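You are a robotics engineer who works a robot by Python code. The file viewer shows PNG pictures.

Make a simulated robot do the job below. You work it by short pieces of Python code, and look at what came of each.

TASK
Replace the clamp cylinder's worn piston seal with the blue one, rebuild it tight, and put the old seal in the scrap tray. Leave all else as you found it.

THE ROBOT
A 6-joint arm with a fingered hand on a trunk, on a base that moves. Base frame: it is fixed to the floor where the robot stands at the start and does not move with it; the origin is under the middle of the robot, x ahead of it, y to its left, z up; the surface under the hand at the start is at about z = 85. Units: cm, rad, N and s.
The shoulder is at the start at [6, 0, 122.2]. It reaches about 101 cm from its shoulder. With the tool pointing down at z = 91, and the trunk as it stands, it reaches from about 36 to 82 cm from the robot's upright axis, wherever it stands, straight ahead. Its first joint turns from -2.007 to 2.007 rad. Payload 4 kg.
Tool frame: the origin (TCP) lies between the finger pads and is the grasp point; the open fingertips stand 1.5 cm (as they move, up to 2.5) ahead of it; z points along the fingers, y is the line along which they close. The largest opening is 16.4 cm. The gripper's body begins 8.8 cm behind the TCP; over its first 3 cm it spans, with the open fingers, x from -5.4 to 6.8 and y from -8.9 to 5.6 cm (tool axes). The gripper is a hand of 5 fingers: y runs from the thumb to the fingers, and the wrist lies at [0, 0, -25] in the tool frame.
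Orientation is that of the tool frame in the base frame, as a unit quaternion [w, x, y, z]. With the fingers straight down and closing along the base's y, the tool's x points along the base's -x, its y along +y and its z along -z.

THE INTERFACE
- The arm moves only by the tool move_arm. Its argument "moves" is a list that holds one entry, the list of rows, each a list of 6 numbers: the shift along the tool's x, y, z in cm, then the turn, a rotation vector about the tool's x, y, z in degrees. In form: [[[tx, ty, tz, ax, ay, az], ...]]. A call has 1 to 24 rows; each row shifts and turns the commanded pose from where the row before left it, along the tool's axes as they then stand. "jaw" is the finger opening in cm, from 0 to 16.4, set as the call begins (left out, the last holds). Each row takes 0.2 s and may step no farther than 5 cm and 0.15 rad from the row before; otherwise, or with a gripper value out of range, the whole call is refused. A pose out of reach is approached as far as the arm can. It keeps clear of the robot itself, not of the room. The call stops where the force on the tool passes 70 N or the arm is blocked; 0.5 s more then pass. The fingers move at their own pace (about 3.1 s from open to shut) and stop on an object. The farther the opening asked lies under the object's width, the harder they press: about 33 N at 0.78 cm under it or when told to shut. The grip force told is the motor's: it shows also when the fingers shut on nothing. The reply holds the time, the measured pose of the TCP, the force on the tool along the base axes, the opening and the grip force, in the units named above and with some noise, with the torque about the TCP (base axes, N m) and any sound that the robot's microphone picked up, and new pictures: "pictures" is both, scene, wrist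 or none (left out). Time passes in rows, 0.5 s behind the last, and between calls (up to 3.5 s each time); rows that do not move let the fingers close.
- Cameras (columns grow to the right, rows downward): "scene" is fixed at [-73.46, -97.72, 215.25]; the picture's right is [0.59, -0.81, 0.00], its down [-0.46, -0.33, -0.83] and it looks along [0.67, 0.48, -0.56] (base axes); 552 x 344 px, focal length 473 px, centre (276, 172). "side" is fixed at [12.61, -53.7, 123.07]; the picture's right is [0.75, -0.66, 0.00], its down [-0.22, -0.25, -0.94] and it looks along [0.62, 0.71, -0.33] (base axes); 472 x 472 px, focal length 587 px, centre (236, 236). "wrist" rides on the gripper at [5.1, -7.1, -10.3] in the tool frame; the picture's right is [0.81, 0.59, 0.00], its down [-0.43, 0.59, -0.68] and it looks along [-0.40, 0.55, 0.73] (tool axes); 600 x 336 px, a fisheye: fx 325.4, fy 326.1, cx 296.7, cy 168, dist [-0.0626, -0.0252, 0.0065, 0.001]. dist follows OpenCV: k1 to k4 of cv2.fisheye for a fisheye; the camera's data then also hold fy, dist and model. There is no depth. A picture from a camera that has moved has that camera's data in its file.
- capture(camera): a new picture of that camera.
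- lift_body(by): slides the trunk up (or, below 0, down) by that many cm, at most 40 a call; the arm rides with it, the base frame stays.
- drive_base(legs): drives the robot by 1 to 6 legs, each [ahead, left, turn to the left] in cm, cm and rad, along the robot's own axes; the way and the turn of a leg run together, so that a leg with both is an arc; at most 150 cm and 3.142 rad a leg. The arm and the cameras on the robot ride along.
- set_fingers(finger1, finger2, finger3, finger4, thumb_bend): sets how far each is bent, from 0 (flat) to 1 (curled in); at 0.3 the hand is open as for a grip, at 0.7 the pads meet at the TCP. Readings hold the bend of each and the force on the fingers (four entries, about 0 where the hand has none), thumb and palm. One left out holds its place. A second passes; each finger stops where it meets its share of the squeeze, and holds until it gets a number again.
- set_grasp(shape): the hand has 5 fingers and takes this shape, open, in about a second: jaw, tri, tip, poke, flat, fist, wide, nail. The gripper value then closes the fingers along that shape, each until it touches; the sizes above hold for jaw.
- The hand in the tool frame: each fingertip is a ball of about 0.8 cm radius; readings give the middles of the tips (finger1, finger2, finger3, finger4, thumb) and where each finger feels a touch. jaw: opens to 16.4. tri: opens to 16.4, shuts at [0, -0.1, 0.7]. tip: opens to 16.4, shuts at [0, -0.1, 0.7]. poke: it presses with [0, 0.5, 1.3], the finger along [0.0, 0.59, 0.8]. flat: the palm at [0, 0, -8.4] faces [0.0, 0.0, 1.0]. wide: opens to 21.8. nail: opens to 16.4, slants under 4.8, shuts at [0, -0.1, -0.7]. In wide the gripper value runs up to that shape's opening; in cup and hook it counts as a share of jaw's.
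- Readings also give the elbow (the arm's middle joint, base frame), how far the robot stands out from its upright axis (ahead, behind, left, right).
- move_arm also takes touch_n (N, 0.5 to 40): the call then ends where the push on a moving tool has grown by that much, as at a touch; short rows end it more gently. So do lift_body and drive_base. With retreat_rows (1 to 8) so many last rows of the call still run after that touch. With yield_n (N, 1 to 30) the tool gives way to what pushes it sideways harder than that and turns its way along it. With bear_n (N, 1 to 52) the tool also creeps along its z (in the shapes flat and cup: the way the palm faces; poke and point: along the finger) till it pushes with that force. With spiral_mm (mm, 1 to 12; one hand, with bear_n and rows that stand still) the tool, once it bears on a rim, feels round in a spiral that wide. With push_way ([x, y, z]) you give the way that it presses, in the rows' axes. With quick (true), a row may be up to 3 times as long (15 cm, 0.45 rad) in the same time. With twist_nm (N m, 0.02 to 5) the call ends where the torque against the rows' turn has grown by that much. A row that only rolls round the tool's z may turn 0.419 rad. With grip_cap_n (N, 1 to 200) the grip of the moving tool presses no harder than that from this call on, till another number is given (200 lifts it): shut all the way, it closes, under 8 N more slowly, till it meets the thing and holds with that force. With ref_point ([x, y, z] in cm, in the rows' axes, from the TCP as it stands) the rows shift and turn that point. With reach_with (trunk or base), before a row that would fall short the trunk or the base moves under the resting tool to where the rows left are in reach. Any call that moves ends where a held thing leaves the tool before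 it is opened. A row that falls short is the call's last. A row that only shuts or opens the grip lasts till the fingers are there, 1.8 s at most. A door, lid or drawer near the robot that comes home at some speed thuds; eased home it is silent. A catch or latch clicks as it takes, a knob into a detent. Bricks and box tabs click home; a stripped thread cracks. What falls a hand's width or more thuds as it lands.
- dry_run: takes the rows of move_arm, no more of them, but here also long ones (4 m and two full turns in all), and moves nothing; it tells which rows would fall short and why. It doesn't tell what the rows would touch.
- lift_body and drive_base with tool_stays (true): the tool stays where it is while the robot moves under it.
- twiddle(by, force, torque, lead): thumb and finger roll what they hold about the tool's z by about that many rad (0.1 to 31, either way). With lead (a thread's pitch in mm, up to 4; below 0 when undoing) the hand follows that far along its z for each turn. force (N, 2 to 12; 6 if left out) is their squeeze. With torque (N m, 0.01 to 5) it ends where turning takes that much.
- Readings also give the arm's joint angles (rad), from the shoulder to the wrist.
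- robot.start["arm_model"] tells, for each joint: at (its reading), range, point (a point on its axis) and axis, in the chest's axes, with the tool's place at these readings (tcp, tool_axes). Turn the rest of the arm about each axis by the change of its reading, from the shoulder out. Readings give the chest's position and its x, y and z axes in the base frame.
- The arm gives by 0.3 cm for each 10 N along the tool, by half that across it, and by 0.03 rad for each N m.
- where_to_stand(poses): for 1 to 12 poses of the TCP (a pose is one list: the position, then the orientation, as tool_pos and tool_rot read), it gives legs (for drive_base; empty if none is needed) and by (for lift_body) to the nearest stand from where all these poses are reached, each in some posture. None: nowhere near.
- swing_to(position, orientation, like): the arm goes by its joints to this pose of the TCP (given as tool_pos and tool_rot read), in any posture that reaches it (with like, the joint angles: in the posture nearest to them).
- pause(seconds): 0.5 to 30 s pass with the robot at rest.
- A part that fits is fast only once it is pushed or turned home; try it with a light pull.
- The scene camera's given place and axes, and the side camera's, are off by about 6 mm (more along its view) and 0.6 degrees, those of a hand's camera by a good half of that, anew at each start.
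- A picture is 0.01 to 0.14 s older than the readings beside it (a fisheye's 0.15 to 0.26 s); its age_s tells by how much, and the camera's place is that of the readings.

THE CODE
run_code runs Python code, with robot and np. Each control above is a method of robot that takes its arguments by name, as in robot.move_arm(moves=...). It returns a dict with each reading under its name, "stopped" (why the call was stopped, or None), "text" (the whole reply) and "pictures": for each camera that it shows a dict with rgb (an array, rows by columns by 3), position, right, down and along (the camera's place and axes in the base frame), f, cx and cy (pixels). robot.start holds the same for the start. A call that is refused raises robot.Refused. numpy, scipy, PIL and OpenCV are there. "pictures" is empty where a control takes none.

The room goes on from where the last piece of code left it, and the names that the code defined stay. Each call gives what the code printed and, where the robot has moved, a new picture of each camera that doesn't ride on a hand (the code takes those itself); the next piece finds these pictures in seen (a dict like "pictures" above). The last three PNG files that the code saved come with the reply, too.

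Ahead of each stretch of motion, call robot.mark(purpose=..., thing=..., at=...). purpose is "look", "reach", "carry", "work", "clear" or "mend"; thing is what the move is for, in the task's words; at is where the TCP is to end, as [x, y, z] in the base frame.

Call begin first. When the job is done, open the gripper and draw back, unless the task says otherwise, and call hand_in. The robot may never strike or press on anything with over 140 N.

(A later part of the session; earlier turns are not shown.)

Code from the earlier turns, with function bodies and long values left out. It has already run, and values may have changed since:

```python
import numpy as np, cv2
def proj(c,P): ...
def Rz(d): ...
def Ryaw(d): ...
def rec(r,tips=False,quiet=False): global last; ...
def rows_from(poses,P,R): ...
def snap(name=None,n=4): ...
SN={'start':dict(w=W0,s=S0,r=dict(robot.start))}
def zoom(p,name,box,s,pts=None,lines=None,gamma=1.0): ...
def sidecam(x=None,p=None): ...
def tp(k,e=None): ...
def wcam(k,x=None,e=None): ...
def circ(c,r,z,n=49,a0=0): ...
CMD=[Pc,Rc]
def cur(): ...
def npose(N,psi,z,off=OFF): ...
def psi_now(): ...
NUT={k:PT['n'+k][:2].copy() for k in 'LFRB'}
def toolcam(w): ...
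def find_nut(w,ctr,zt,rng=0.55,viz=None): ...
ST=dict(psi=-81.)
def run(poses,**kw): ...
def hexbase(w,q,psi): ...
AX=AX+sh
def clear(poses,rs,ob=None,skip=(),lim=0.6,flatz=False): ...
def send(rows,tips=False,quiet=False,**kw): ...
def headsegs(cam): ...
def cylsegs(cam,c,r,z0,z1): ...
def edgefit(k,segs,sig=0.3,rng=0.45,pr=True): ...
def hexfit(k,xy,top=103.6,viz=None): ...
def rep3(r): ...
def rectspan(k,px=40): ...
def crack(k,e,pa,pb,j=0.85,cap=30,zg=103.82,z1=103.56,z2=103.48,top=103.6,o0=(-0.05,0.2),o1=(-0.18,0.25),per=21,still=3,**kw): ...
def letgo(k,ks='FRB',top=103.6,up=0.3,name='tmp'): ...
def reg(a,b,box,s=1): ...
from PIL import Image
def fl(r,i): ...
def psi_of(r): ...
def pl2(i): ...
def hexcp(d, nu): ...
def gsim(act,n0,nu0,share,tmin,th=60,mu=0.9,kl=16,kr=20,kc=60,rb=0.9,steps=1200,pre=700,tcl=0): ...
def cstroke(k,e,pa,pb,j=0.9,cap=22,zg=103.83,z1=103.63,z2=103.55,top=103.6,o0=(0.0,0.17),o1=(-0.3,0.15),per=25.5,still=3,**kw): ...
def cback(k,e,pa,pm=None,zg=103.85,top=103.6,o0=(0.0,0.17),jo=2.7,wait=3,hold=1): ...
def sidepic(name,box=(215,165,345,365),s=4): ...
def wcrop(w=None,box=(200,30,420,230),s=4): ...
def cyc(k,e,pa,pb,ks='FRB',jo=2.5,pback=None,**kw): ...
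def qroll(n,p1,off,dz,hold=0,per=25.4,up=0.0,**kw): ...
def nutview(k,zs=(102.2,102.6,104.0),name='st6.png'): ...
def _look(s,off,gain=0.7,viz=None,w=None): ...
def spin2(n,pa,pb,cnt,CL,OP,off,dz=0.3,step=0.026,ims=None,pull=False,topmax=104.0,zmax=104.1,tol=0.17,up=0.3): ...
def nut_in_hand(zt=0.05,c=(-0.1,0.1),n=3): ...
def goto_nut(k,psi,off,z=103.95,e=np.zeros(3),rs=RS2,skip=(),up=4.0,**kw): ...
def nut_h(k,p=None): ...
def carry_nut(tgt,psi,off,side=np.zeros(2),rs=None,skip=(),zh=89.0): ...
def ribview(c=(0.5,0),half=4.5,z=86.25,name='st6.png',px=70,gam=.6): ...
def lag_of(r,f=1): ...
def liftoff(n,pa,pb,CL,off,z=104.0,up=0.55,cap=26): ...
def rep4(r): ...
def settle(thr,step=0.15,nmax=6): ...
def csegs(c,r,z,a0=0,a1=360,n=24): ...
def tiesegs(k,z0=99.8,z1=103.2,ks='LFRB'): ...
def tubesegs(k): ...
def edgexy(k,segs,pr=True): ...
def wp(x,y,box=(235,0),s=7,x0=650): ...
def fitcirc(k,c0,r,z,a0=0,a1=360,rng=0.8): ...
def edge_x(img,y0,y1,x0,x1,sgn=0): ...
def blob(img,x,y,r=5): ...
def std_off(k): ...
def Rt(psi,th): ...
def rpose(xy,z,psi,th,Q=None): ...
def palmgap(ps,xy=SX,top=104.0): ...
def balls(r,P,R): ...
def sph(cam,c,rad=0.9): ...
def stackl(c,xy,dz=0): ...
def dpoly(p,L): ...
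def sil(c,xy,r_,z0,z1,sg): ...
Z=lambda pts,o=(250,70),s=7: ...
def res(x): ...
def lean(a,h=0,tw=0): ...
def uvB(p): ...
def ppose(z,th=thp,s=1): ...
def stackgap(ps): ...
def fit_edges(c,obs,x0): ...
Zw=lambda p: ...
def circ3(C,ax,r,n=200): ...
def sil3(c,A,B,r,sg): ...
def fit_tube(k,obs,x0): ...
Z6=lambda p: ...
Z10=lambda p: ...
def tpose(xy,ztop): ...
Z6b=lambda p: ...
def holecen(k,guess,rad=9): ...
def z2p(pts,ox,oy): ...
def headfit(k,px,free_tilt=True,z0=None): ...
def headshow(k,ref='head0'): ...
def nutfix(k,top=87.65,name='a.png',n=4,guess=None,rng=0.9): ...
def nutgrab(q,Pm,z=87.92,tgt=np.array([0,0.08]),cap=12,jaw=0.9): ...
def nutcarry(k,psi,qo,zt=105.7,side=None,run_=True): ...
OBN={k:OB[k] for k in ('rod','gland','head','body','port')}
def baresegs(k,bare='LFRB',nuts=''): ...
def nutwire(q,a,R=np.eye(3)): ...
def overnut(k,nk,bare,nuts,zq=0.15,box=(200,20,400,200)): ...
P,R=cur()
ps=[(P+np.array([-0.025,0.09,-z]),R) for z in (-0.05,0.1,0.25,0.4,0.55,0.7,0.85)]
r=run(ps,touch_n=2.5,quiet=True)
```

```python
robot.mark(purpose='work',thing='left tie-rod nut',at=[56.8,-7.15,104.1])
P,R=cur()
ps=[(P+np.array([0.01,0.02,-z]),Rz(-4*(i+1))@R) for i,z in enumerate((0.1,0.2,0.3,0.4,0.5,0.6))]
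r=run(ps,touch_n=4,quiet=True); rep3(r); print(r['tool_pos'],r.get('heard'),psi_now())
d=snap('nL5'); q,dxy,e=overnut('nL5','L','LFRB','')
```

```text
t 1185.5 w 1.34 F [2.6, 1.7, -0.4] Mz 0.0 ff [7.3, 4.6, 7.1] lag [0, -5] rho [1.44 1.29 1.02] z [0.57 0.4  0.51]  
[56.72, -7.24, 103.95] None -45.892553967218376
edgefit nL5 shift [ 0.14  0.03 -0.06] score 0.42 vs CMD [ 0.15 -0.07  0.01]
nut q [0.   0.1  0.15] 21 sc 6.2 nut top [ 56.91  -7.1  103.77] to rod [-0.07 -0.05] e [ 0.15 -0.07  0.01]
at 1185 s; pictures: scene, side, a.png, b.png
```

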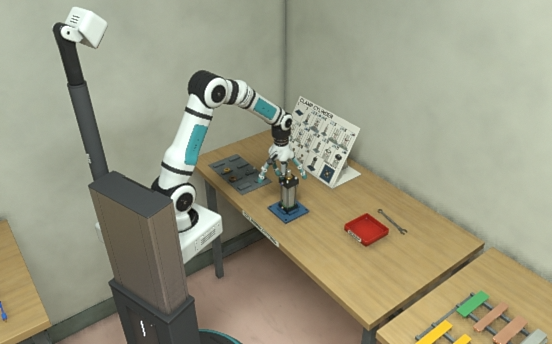

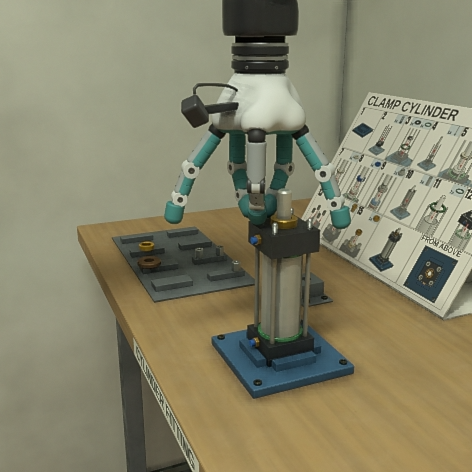

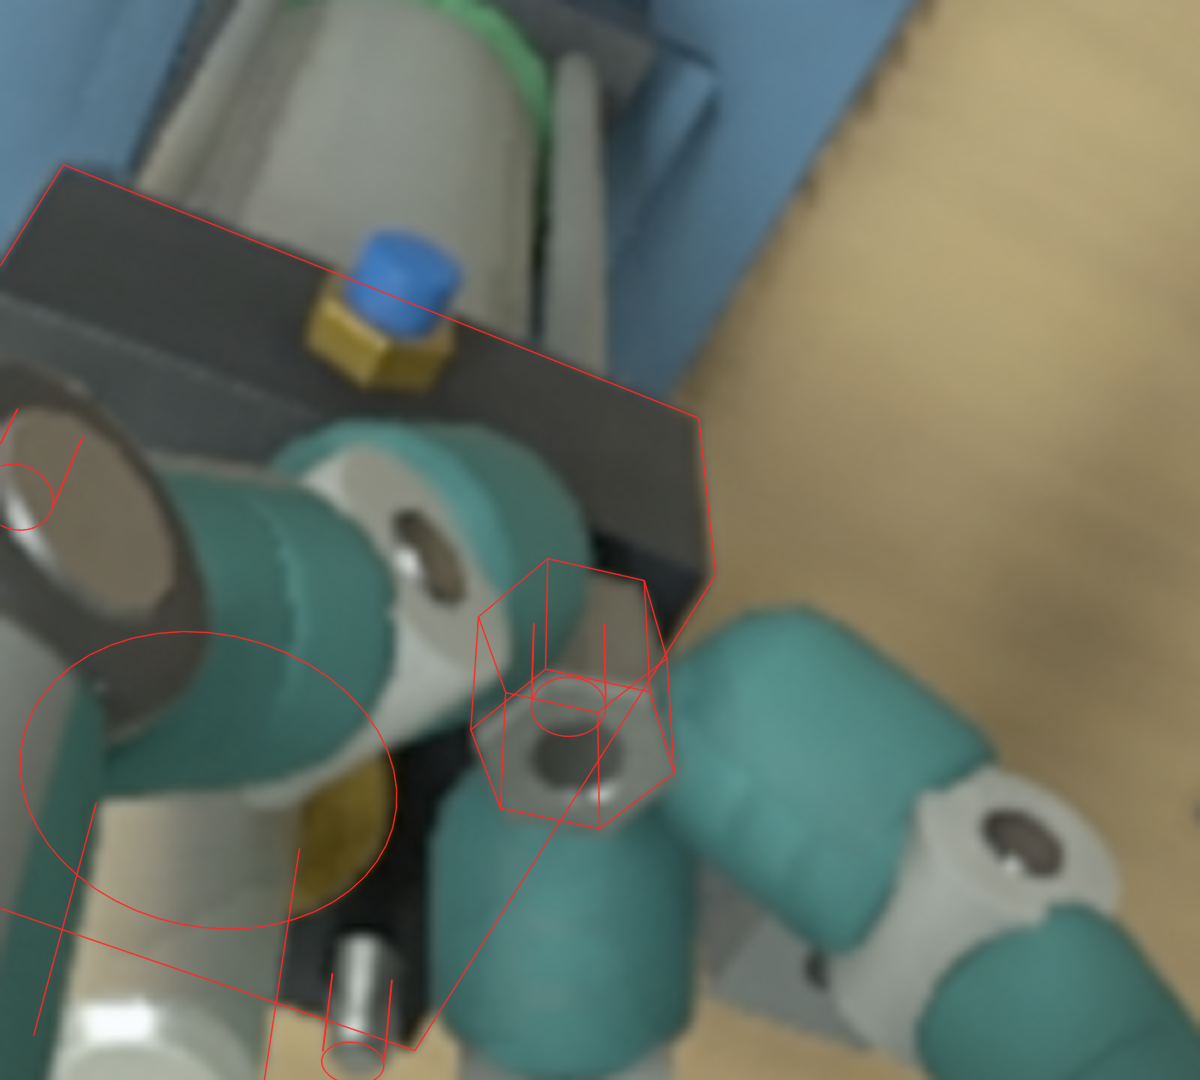

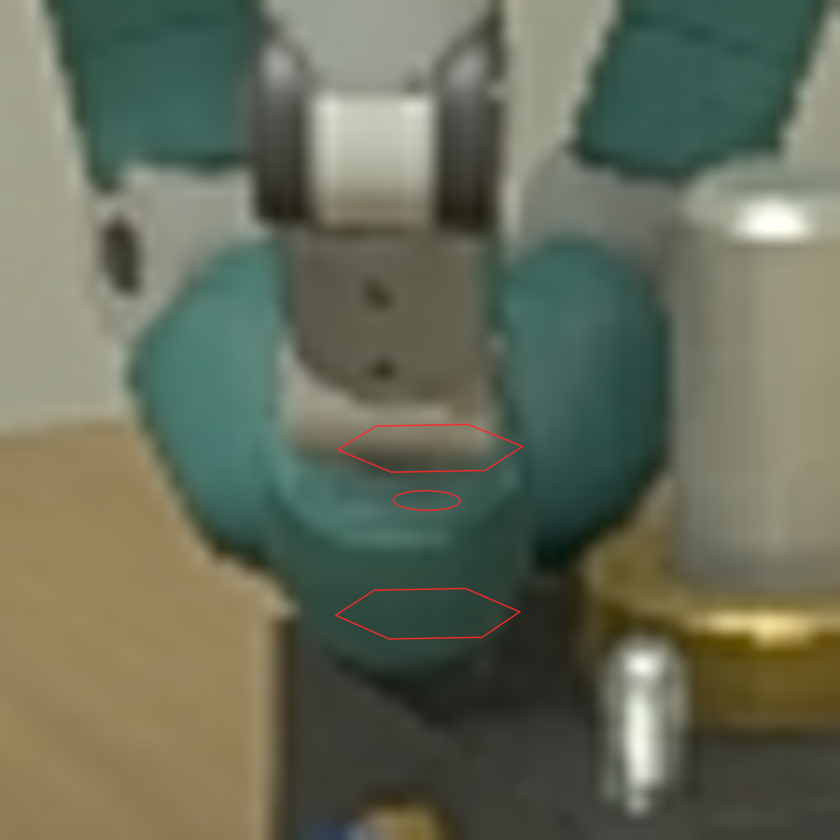

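```python
P,R=cur(); ST['psi']=psi_now()
ps=[(P+np.array([0.09,0.04,-0.12])*min(1,(i+1)/2),Rz(-15.5*(i+1))@R) for i in range(3)]
r=send(rows_from(ps,P,R)+[[0]*6]*2,quiet=True,quick=True); rep3(r); print(r['tool_pos'],r.get('mean force'),r.get('heard'),psi_now())
d=snap('nL6'); q,dxy,e=overnut('nL6','L','LFRB','')
r=send([[0,0,-0.3,0,0,0],[0]*6,[0]*6],quiet=True); rep3(r); print(r['tool_pos'],r.get('mean force'),r.get('heard'))
d=snap('nL7'); print(find_nut(d['w'],np.array([0,0.1,0]),0.15,rng=0.5))
```

```text
t 1187.0 w 1.39 F [-0.8, 0.3, 0.7] Mz 0.1 ff [5.7, 11.1, 9.3] lag [-8, -9] rho [1.39 1.23 1.15] z [0.63 0.53 0.54]  
[56.87, -7.22, 103.92] [-0.07, -0.14, 0.13] None -92.39255396721839
edgefit nL6 shift [0.06 0.18 0.17] score 0.42 vs CMD [0.13 0.08 0.22]
nut q [0.03 0.   0.15] 15 sc 6.5 nut top [ 56.91  -6.95 103.86] to rod [-0.07 -0.19] e [0.13 0.08 0.22]
t 1188.1 w 1.38 F [0.3, 0.8, -4.4] Mz 0.1 ff [5.5, 10.2, 8.8] lag [2, -9] rho [1.43 1.23 1.15] z [0.68 0.53 0.54]  
[56.87, -7.28, 103.85] [0.4, 0.17, -4.5] None
(array([ 0.03, -0.02,  0.15]), 18, 6.412119767398239, 3.9999999999999982)
at 1188 s; pictures: scene, side, a.png, b.png
```

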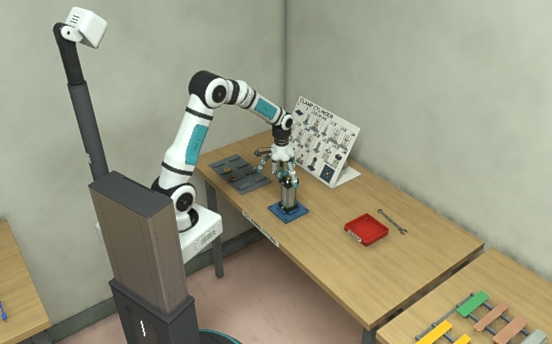

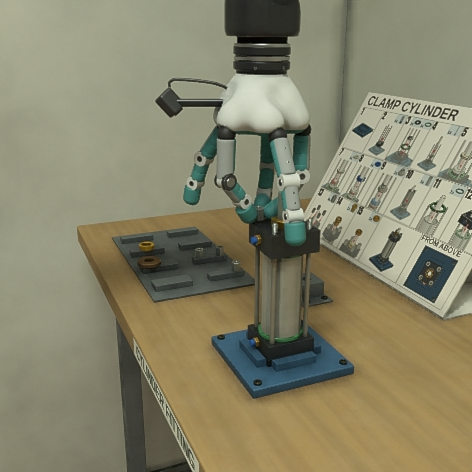

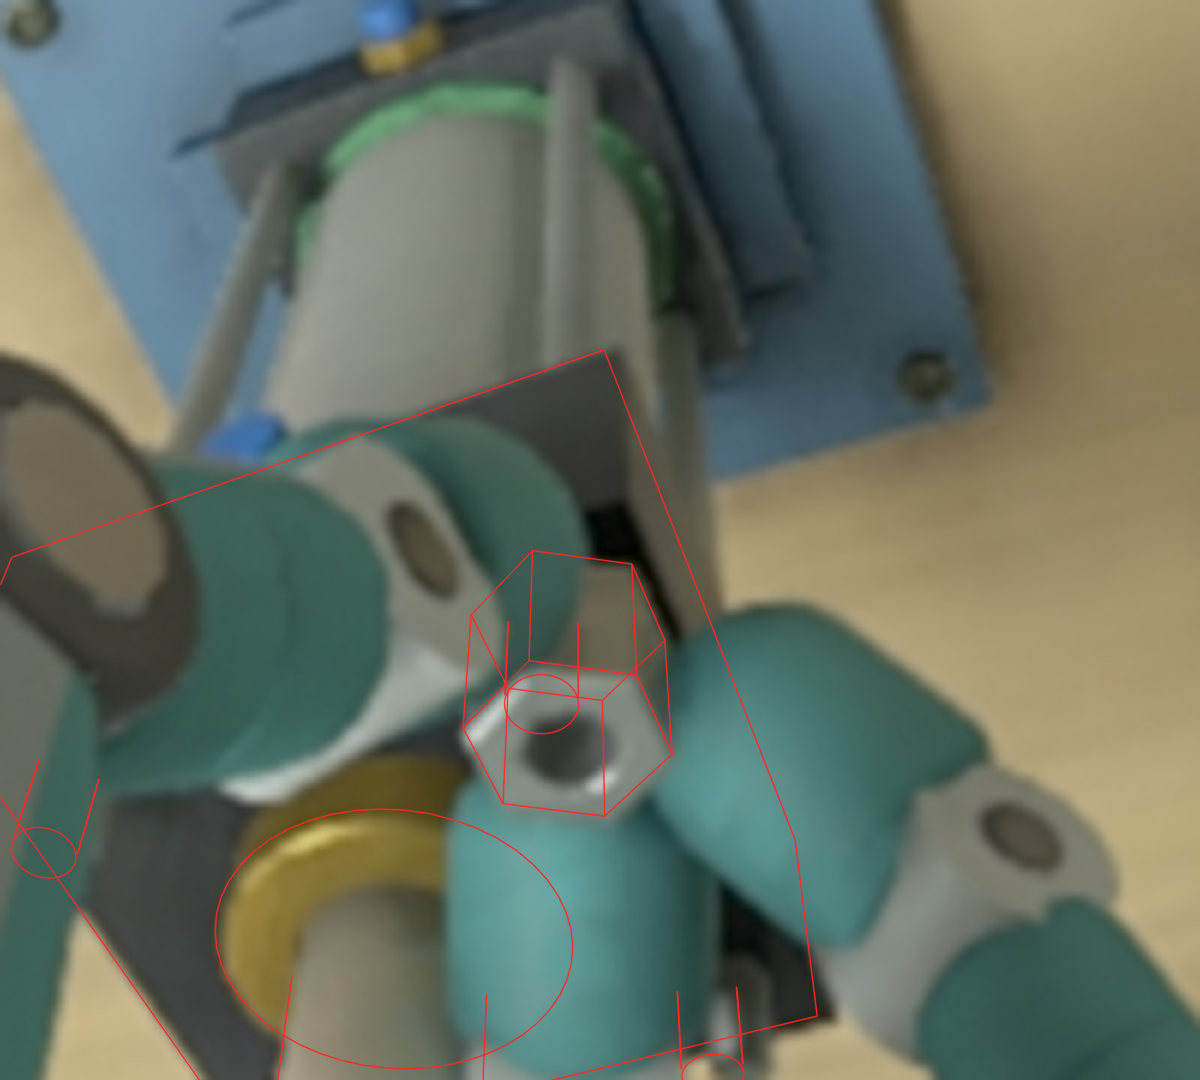

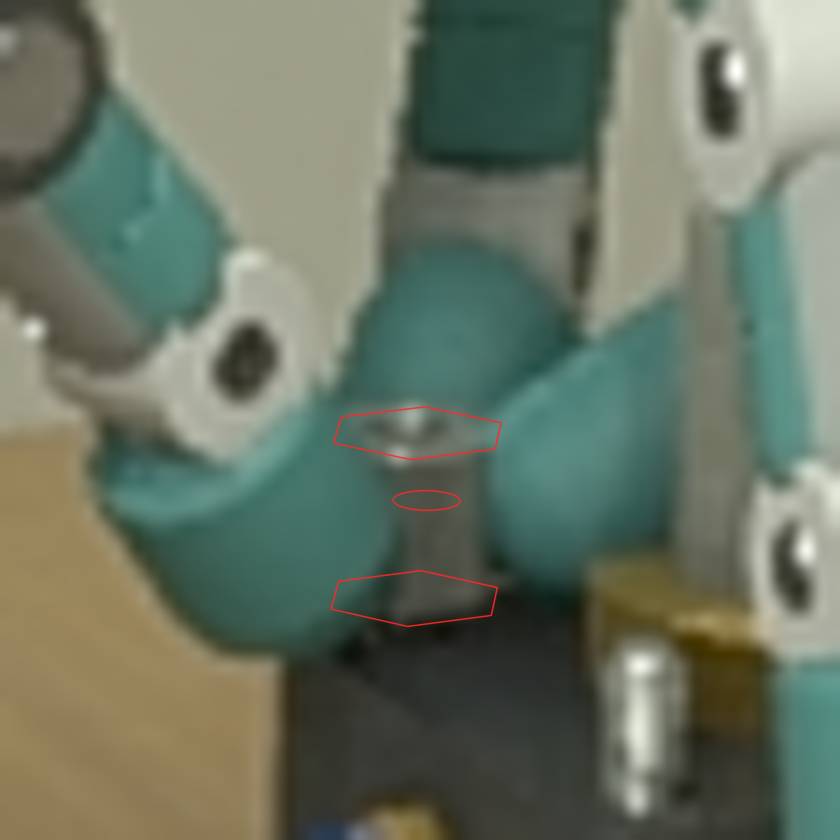

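```python
P,R=cur(); ST['psi']=psi_now(); print(P,ST['psi'])
xy=P[:2].copy()
ps=[(np.r_[xy,P[2]-0.15],Ryaw(-84)),(np.r_[xy,P[2]-0.1],Ryaw(-72)),(np.r_[xy,P[2]],Ryaw(-62)),(np.r_[xy,P[2]],Ryaw(-58))]
# open first, then turn back: the nut must not be undone
ps=[(np.r_[xy,P[2]-0.2],Ryaw(-90))]+[(np.r_[xy,P[2]-0.2],Ryaw(-88))]*3+[(np.r_[xy,104.3],Ryaw(-76)),(np.r_[xy,105.1],Ryaw(-62)),(np.r_[xy,105.9],Ryaw(-50))]
r=send(rows_from(ps,P,R),jaw=2.5,quiet=True,quick=True); ST['psi']=-50.; rep3(r)
d=snap('nL8'); print('nut_h',nut_h('L',d['s']))
e=edgefit('nL8',baresegs('nL8','FRB','L')); P_,R_=tp('nL8')
q,a,sc,ho=find_nut(d['w'],R_.T@(np.r_[NUT['L'],103.95]-P_),P_[2]-103.95,rng=0.4); print(q,a,sc,'hex base',hexbase(d['w'],q,-50),(180-a-50)%60,P_+R_@q)
for rs in ([11.5,11.5,11.5,11.5,0.0],):
    for ps_ in (5,15,27): 
        print(ps_,end=' '); clear([npose(NUT['L'],ps_,103.6+1.1,np.array([0,-0.1,0]))],rs,ob=OBN,lim=0.6)
zoom(d['w'],'a.png',(200,0,400,200),5,gamma=.75); zoom(d['s'],'b.png',(230,180,320,260),10,gamma=.8)
```

```text
[ 56.78  -7.05 104.09] -92.39255396721839
t 1190.0 w 2.45 F [0.5, 0.1, -0.2] Mz -0.01 ff [0.1, 0.0, 0.1] lag [-1, 0] rho [2.06 1.93 1.99] z [0.67 0.57 0.65]  
nut_h (102.6, 104.56)
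edgefit nL8 shift [ 0.12 -0.05  0.02] score 0.56 vs CMD [ 0.07 -0.21  0.07]
[0.14 0.05 2.02] 0 6.2680139052716575 hex base (np.float32(11.432793), np.float32(0.3003618)) 10 [ 56.81  -7.11 103.95]
5 {'rod': (0.01, 'T.1', 0), 'tL': (-0.22, 'T.3', 0)}
15 {'rod': (-0.12, 'T.1', 0), 'tL': (-0.22, 'T.3', 0)}
27 {'rod': (-0.18, 'T.1', 0), 'tL': (-0.22, 'T.3', 0)}
at 1190 s; pictures: scene, side, a.png, b.png
```

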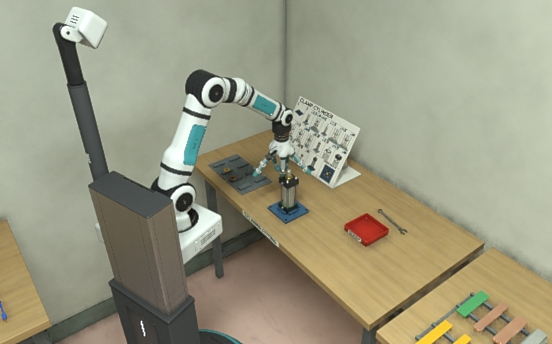

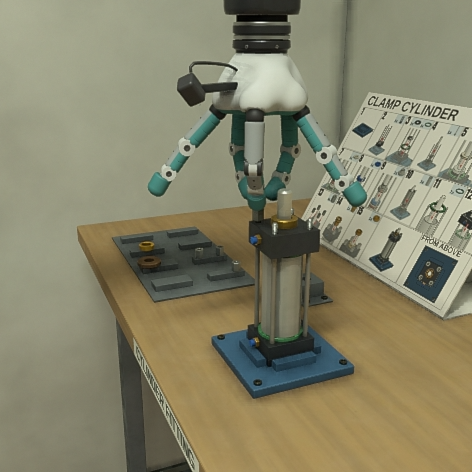

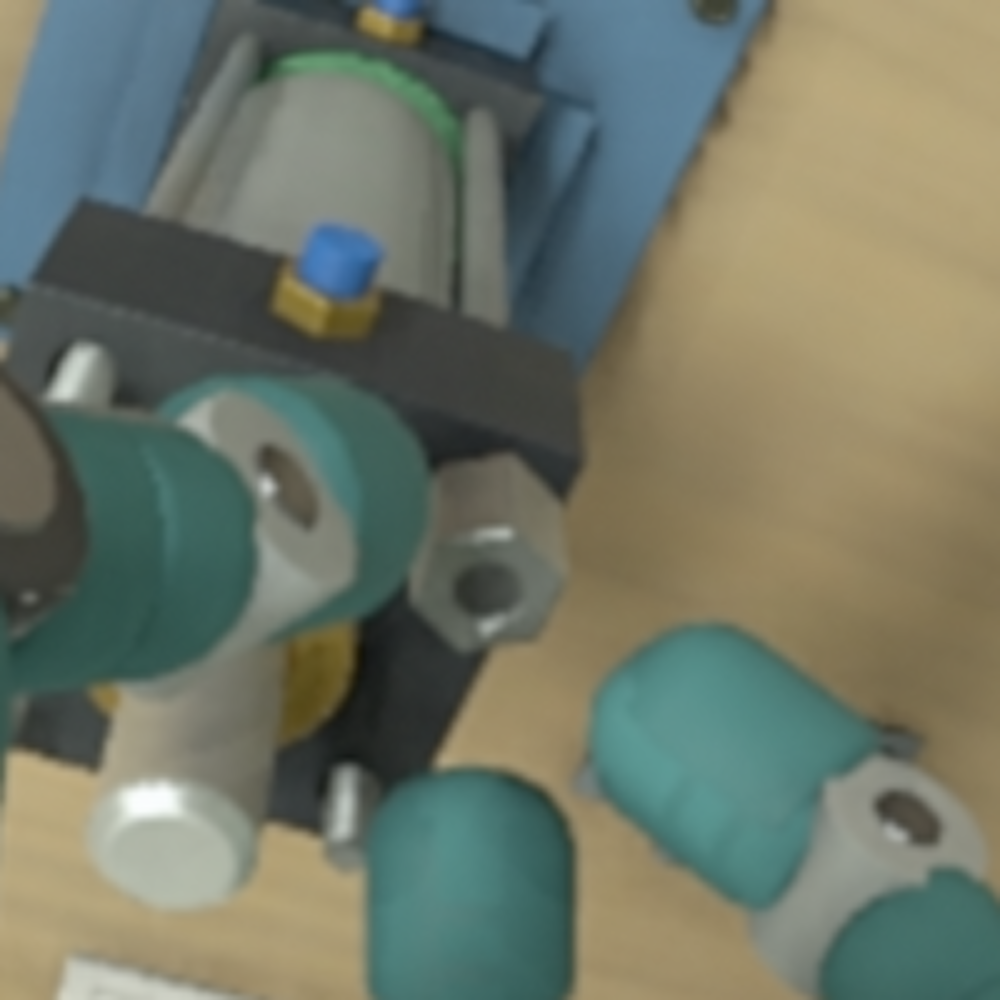

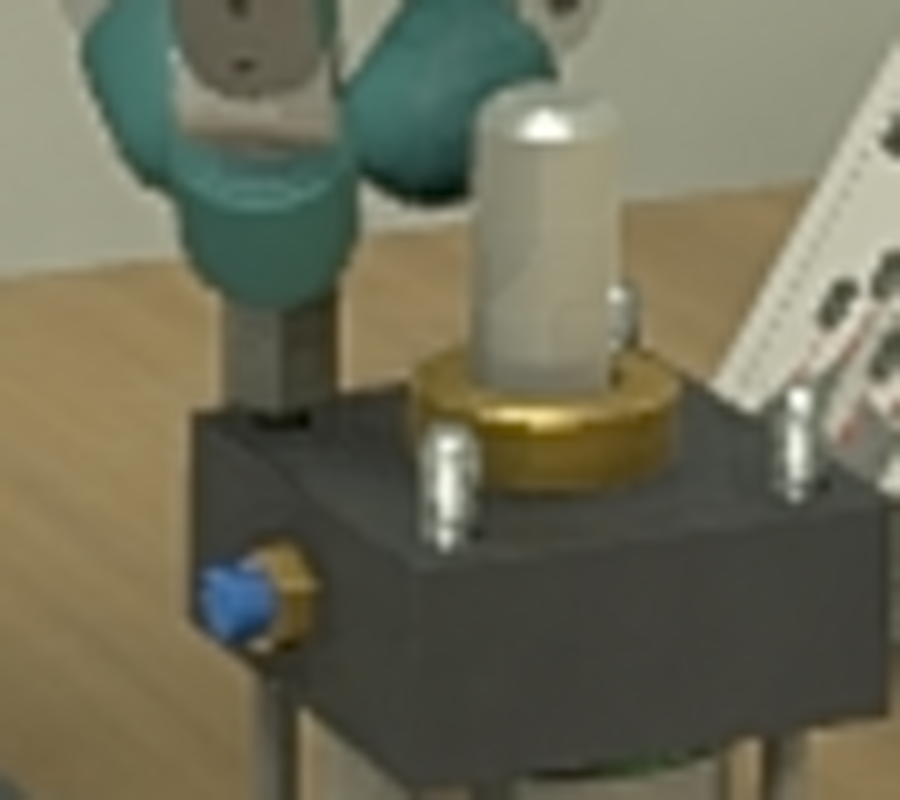

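```python
r=rec(robot.set_fingers(finger1=0.1,finger2=0.1,finger3=0.1,finger4=0.1,thumb_bend=0.725),quiet=True); print(r['fingertips'],r['force'])
TT=np.array(r['fingertips'][4]); 
d=snap('nL9'); e=edgefit('nL9',baresegs('nL9','FRB','L')); P_,R_=tp('nL9'); c=wcam('nL9')
zoom(d['w'],'a.png',(200,0,400,200),5,gamma=.75,lines=[proj(c,circ(NUT['L'],.75,104.0)),proj(c,circ(NUT['L'],.3,104.0))],pts=proj(toolcam(d['w']),TT)); zoom(d['s'],'b.png',(230,180,320,260),10,gamma=.8)
```

```text
[[11.07, -3.63, -1.01], [2.8, 3.86, 1.27], [-2.67, 3.69, 1.31], [-11.17, -3.69, -1.1], [0.09, -0.47, 0.47]] [0.3, -0.3, 0.1]
edgefit nL9 shift [ 0.11 -0.07  0.03] score 0.50 vs CMD [ 0.13 -0.19  0.09]
at 1191 s; pictures: scene, side, a.png, b.png
```

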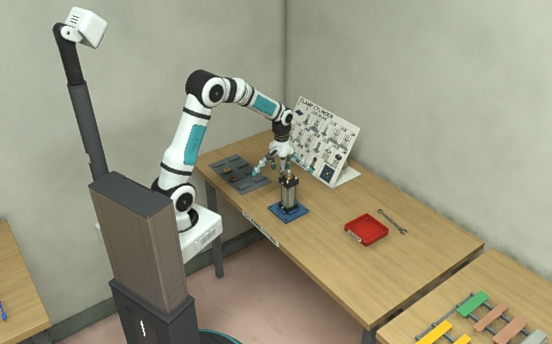

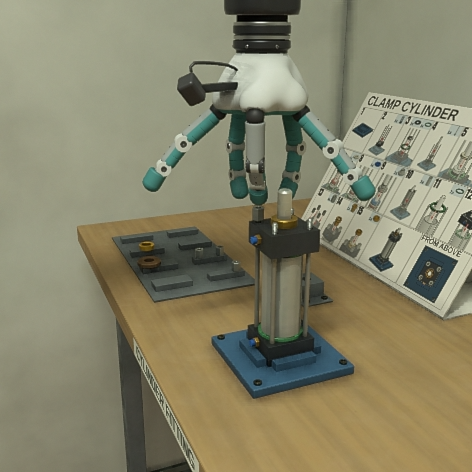

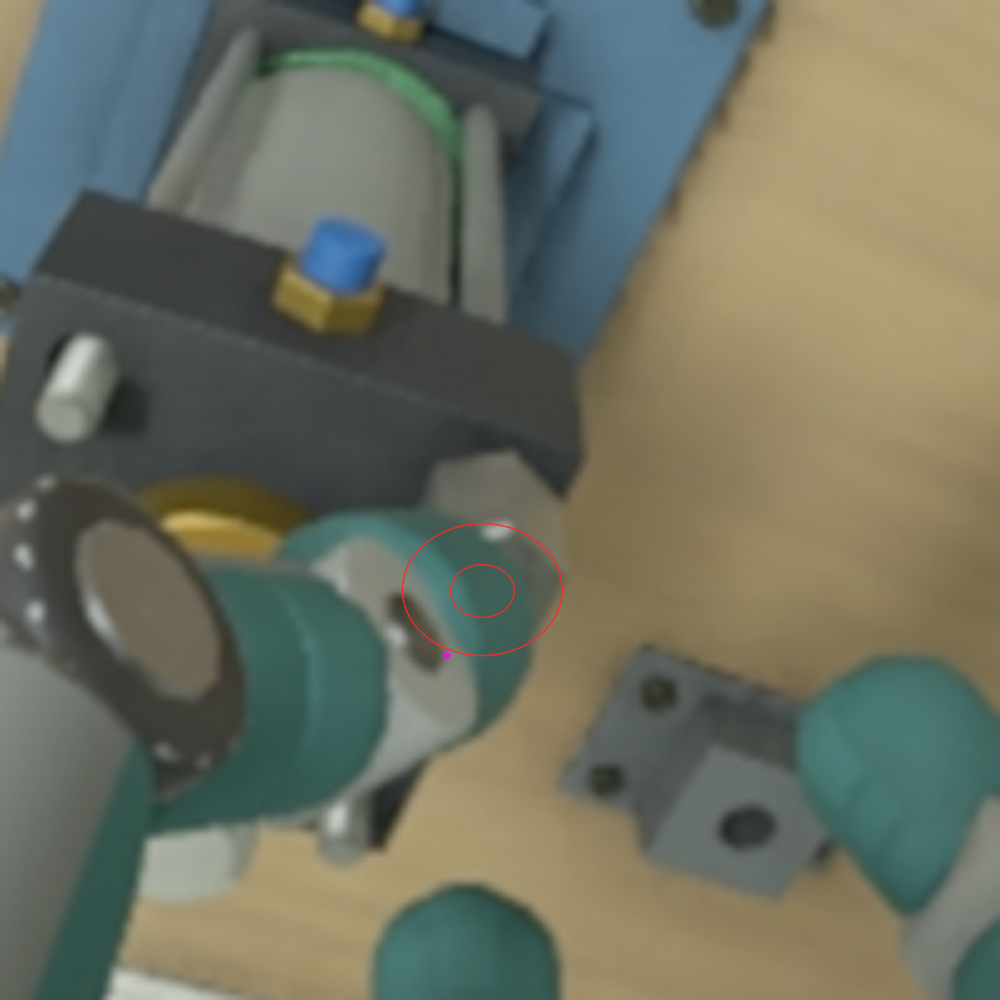

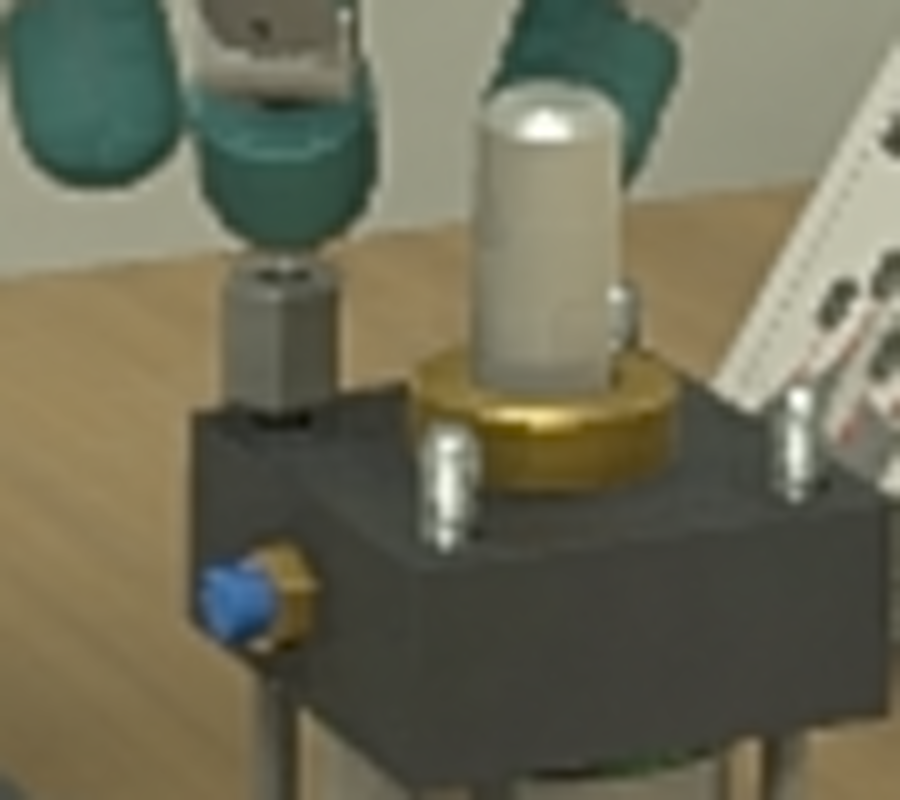

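```python
OT=np.array([0.03,-0.72,0]); eL=e.copy()
xy=np.array(NUT['L'])-eL[:2]
ps=[npose(xy,-50,z,OT) for z in (105.7,105.45,105.3,105.15,105.0,104.9)]
r=run(ps[:2],quiet=True); r=run(ps[2:],touch_n=6,quiet=True)
print(r['tool_pos'],r['force'],r['fingertips'],r.get('touch'),r['finger forces'],r['stopped'],CMD[0])
d=snap('nL10'); e=edgefit('nL10',baresegs('nL10','FRB','L')); P_,R_=tp('nL10'); c=wcam('nL10')
zoom(d['w'],'a.png',(200,0,400,200),5,gamma=.75,lines=[proj(c,circ(NUT['L'],.75,104.0)),proj(c,circ(NUT['L'],.3,104.0))],pts=proj(toolcam(d['w']),TT)); zoom(d['s'],'b.png',(230,180,320,260),10,gamma=.8)
```

```text
[57.32, -6.67, 105.42] [0.5, 0.8, 2.6] [[10.92, -3.47, -0.92], [6.04, 8.18, 0.22], [-6.16, 8.62, -0.23], [-10.83, -3.5, -0.8], [0.09, -0.47, 0.47]] [None, None, None, None, [0.06, -0.54, 1.51]] [0.1, 0.0, 0.0, 0.1, 3.0, 0.1] stopped in row 4: the force on the tool changed by as much as was asked; the commanded pose now lies on the row's line, as far along as the tool got [ 57.35  -6.58 105.4 ]
edgefit nL10 shift [ 0.13 -0.03 -0.06] score 0.49 vs CMD [ 0.13 -0.03 -0.06]
at 1194 s; pictures: scene, side, a.png, b.png
```

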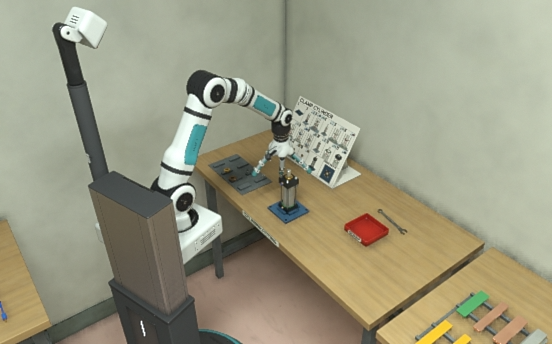

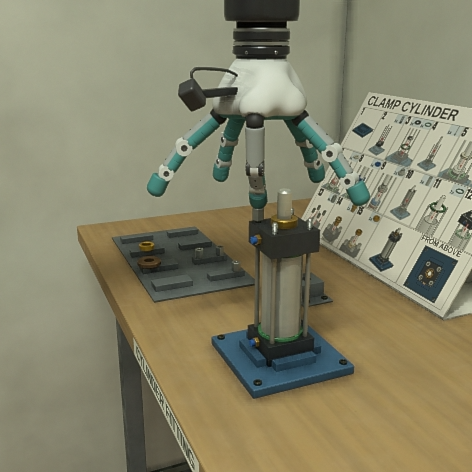

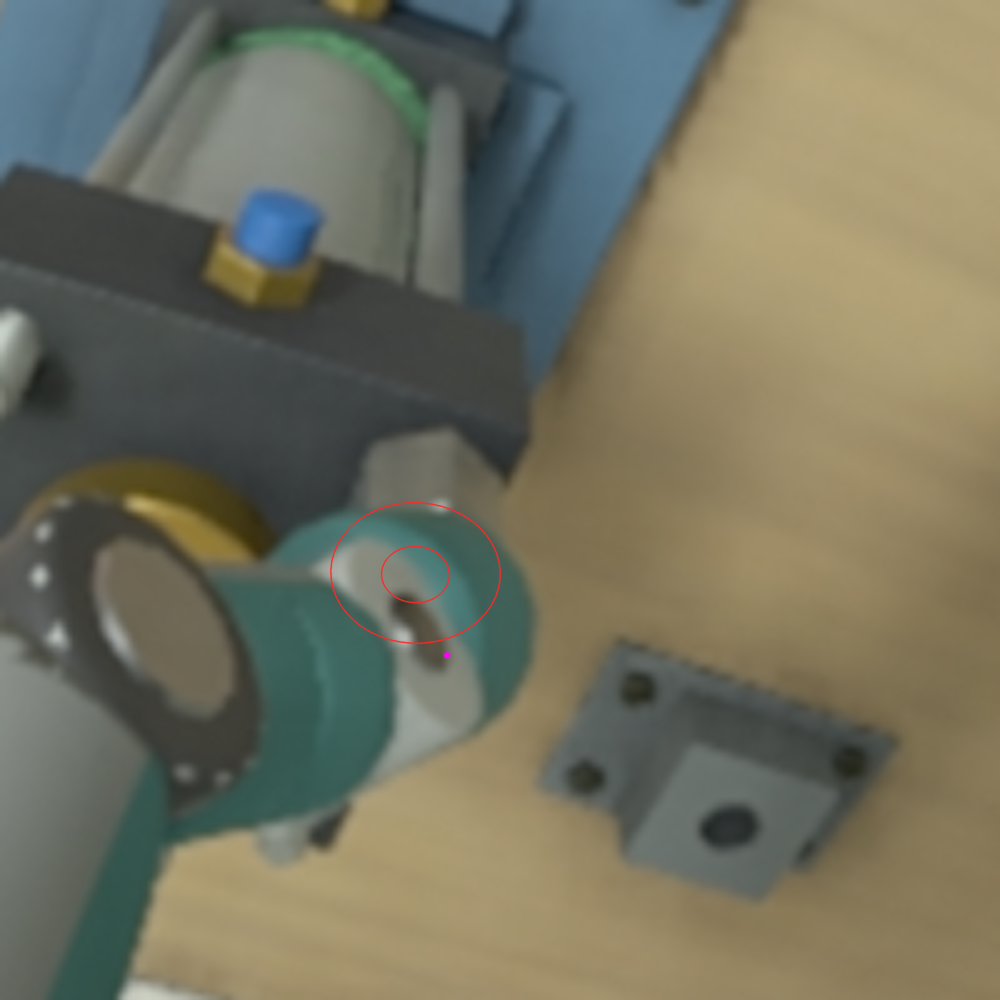

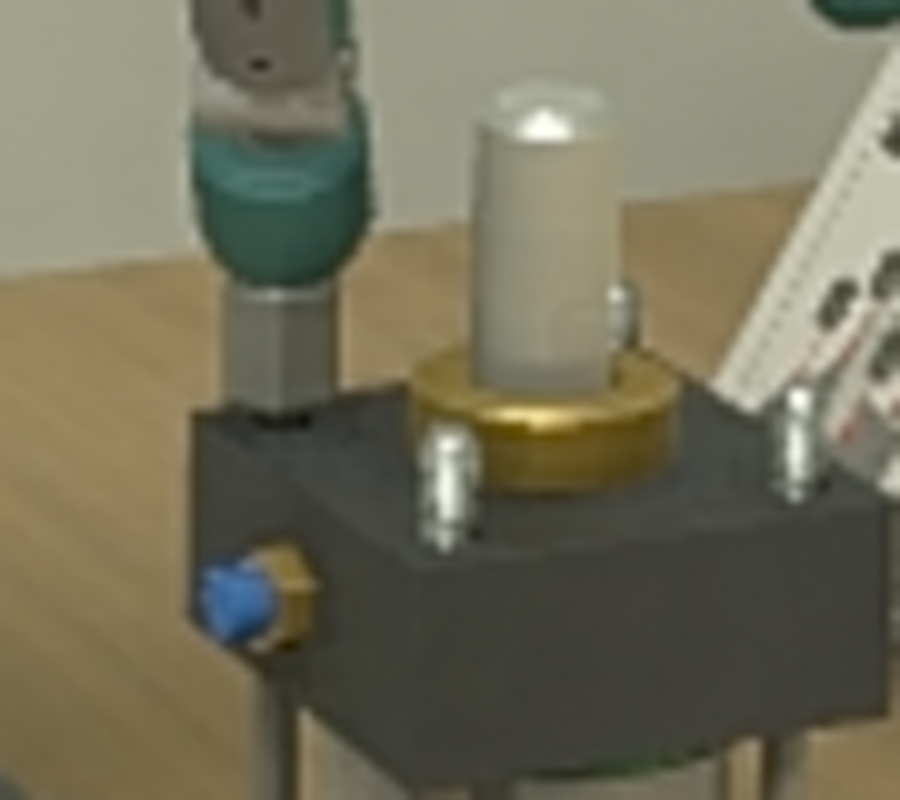

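```python
P,R=cur(); c0=P+R@OT
ps=[npose(c0,-50,P[2]-0.22,OT)]+[npose(c0,-50-22.5*(i+1),P[2]-0.24,OT) for i in range(4)]
r=send(rows_from(ps,P,R),quiet=True,quick=True); ST['psi']=-140.
print(r['tool_pos'],r['force'],r['moment'],r['fingertips'][4],r.get('touch'),r['finger forces'],r['stopped'])
d=snap('nL11'); e=edgefit('nL11',baresegs('nL11','FRB','L')); P_,R_=tp('nL11'); c=wcam('nL11')
v=[]; print(hexfit('nL10',np.array(NUT['L']),104.0,v),hexfit('nL11',np.array(NUT['L']),104.0,v))
zoom(d['w'],'a.png',(200,0,400,200),5,gamma=.75,lines=[proj(c,circ(NUT['L'],.75,104.0)),proj(c,circ(NUT['L'],.3,104.0))]); 
Image.fromarray(np.hstack([zoom(SN[k]['s'],None,(235,185,290,240),14,gamma=.7) for k in ('nL10','nL11')])).save('b.png')
```

```text
[57.17, -7.64, 104.98] [1.4, -2.2, 1.4] [-0.05, 0.0, 0.03] [-0.02, -0.2, 0.19] [None, None, None, None, [-0.27, -0.03, 1.11]] [0.0, 0.0, 0.0, 0.0, 3.1, 0.1] None
edgefit nL11 shift [ 0.04 -0.13 -0.15] score 0.65 vs CMD [ 0.06 -0.24 -0.31]
(12, 0.84, 0.12) (10, 0.8, 0.08)
at 1195 s; pictures: scene, side, a.png, b.png
```

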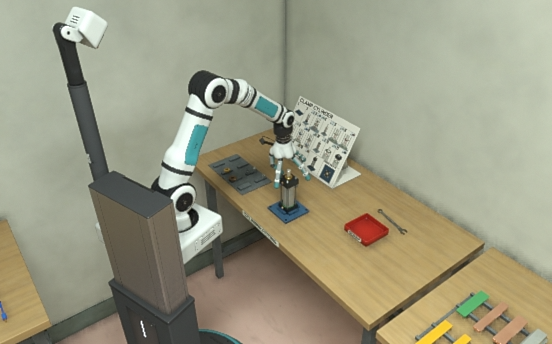

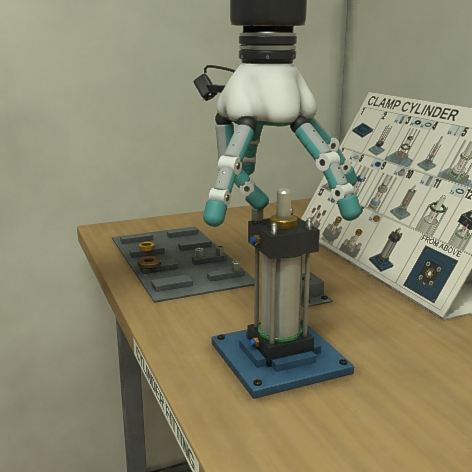

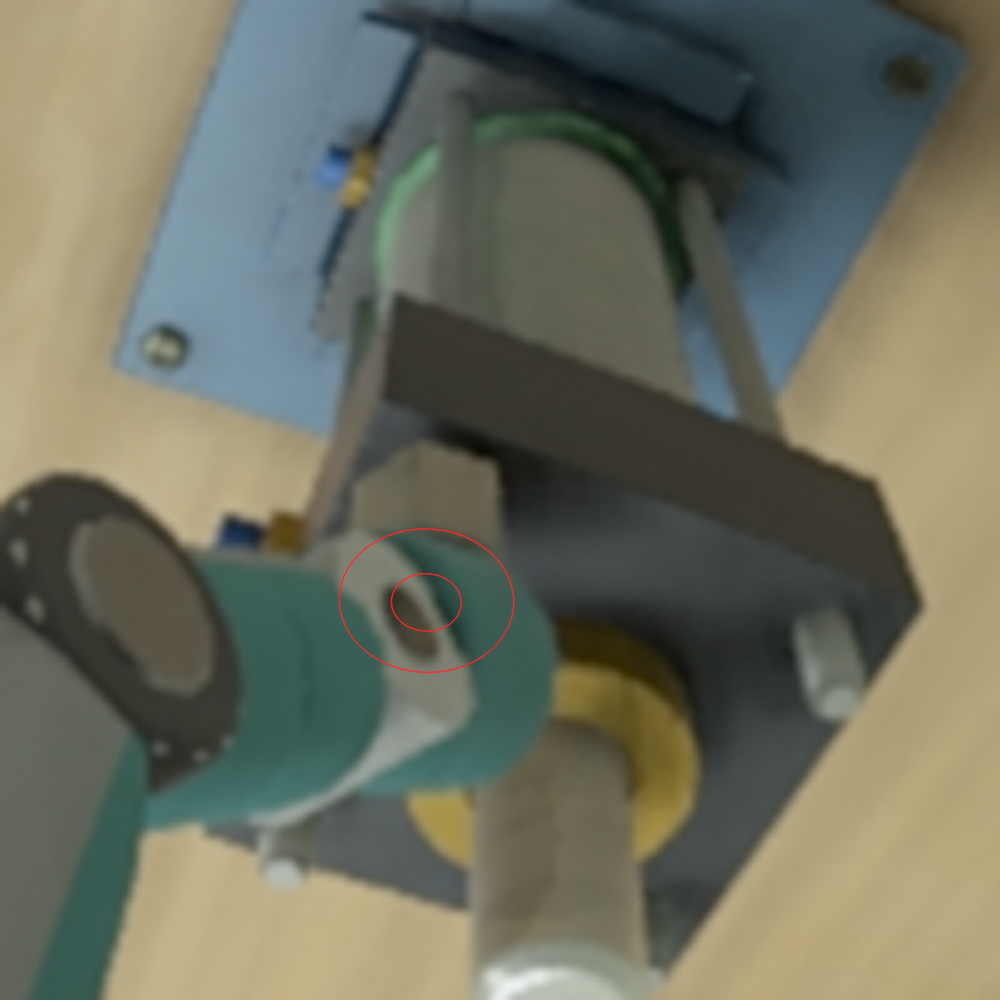

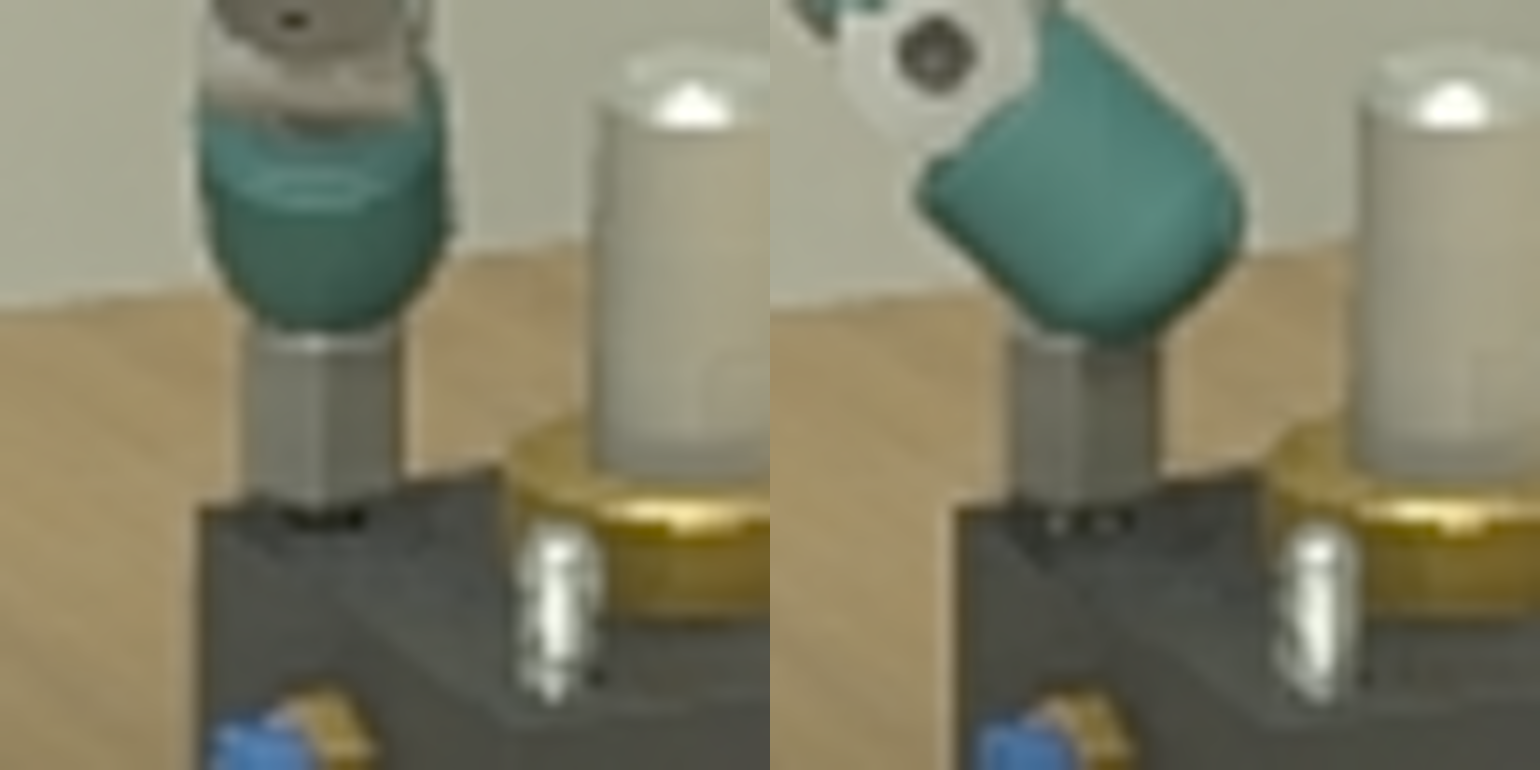

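```python
P,R=cur(); c0=P+R@OT; c1=c0+np.r_[-(R@np.array([0,0.3,0]))[:2]+np.array([0,0.08]),0]
print(c0,c1)
ps=[npose(c0+(c1-c0)*(i+1)/2,-140-17.5*(i+1),P[2]-0.1,OT) for i in range(2)]
r=send(rows_from(ps,P,R),quiet=True,quick=True); ST['psi']=-175.
print(r['tool_pos'],r['force'],r['moment'],r['fingertips'][4],r.get('touch'),r['finger forces'],r['stopped'])
d=snap('nL12'); e=edgefit('nL12',baresegs('nL12','FRB','L')); P_,R_=tp('nL12'); c=wcam('nL12')
v=[]; print(hexfit('nL12',np.array(NUT['L']),104.0,v))
zoom(d['w'],'a.png',(200,0,400,200),5,gamma=.75,lines=[proj(c,circ(NUT['L'],.75,104.0)),proj(c,circ(NUT['L'],.3,104.0))]); 
Image.fromarray(np.hstack([zoom(SN[k]['s'],None,(235,185,290,240),14,gamma=.7) for k in ('nL11','nL12')])).save('b.png')
```

```text
[ 56.78  -7.02 105.16] [ 56.59  -6.71 105.16]
[56.54, -7.6, 105.06] [0.5, -0.7, 3.1] [0.01, 0.0, -0.01] [0.0, -0.08, 0.2] [None, None, None, None, [0.06, -0.05, 1.16]] [0.0, 0.1, 0.1, 0.0, 3.2, 0.0] None
edgefit nL12 shift [ 0.09  0.06 -0.07] score 0.62 vs CMD [ 0.07 -0.15 -0.13]
(10, 0.79, 0.11)
at 1196 s; pictures: scene, side, a.png, b.png
```

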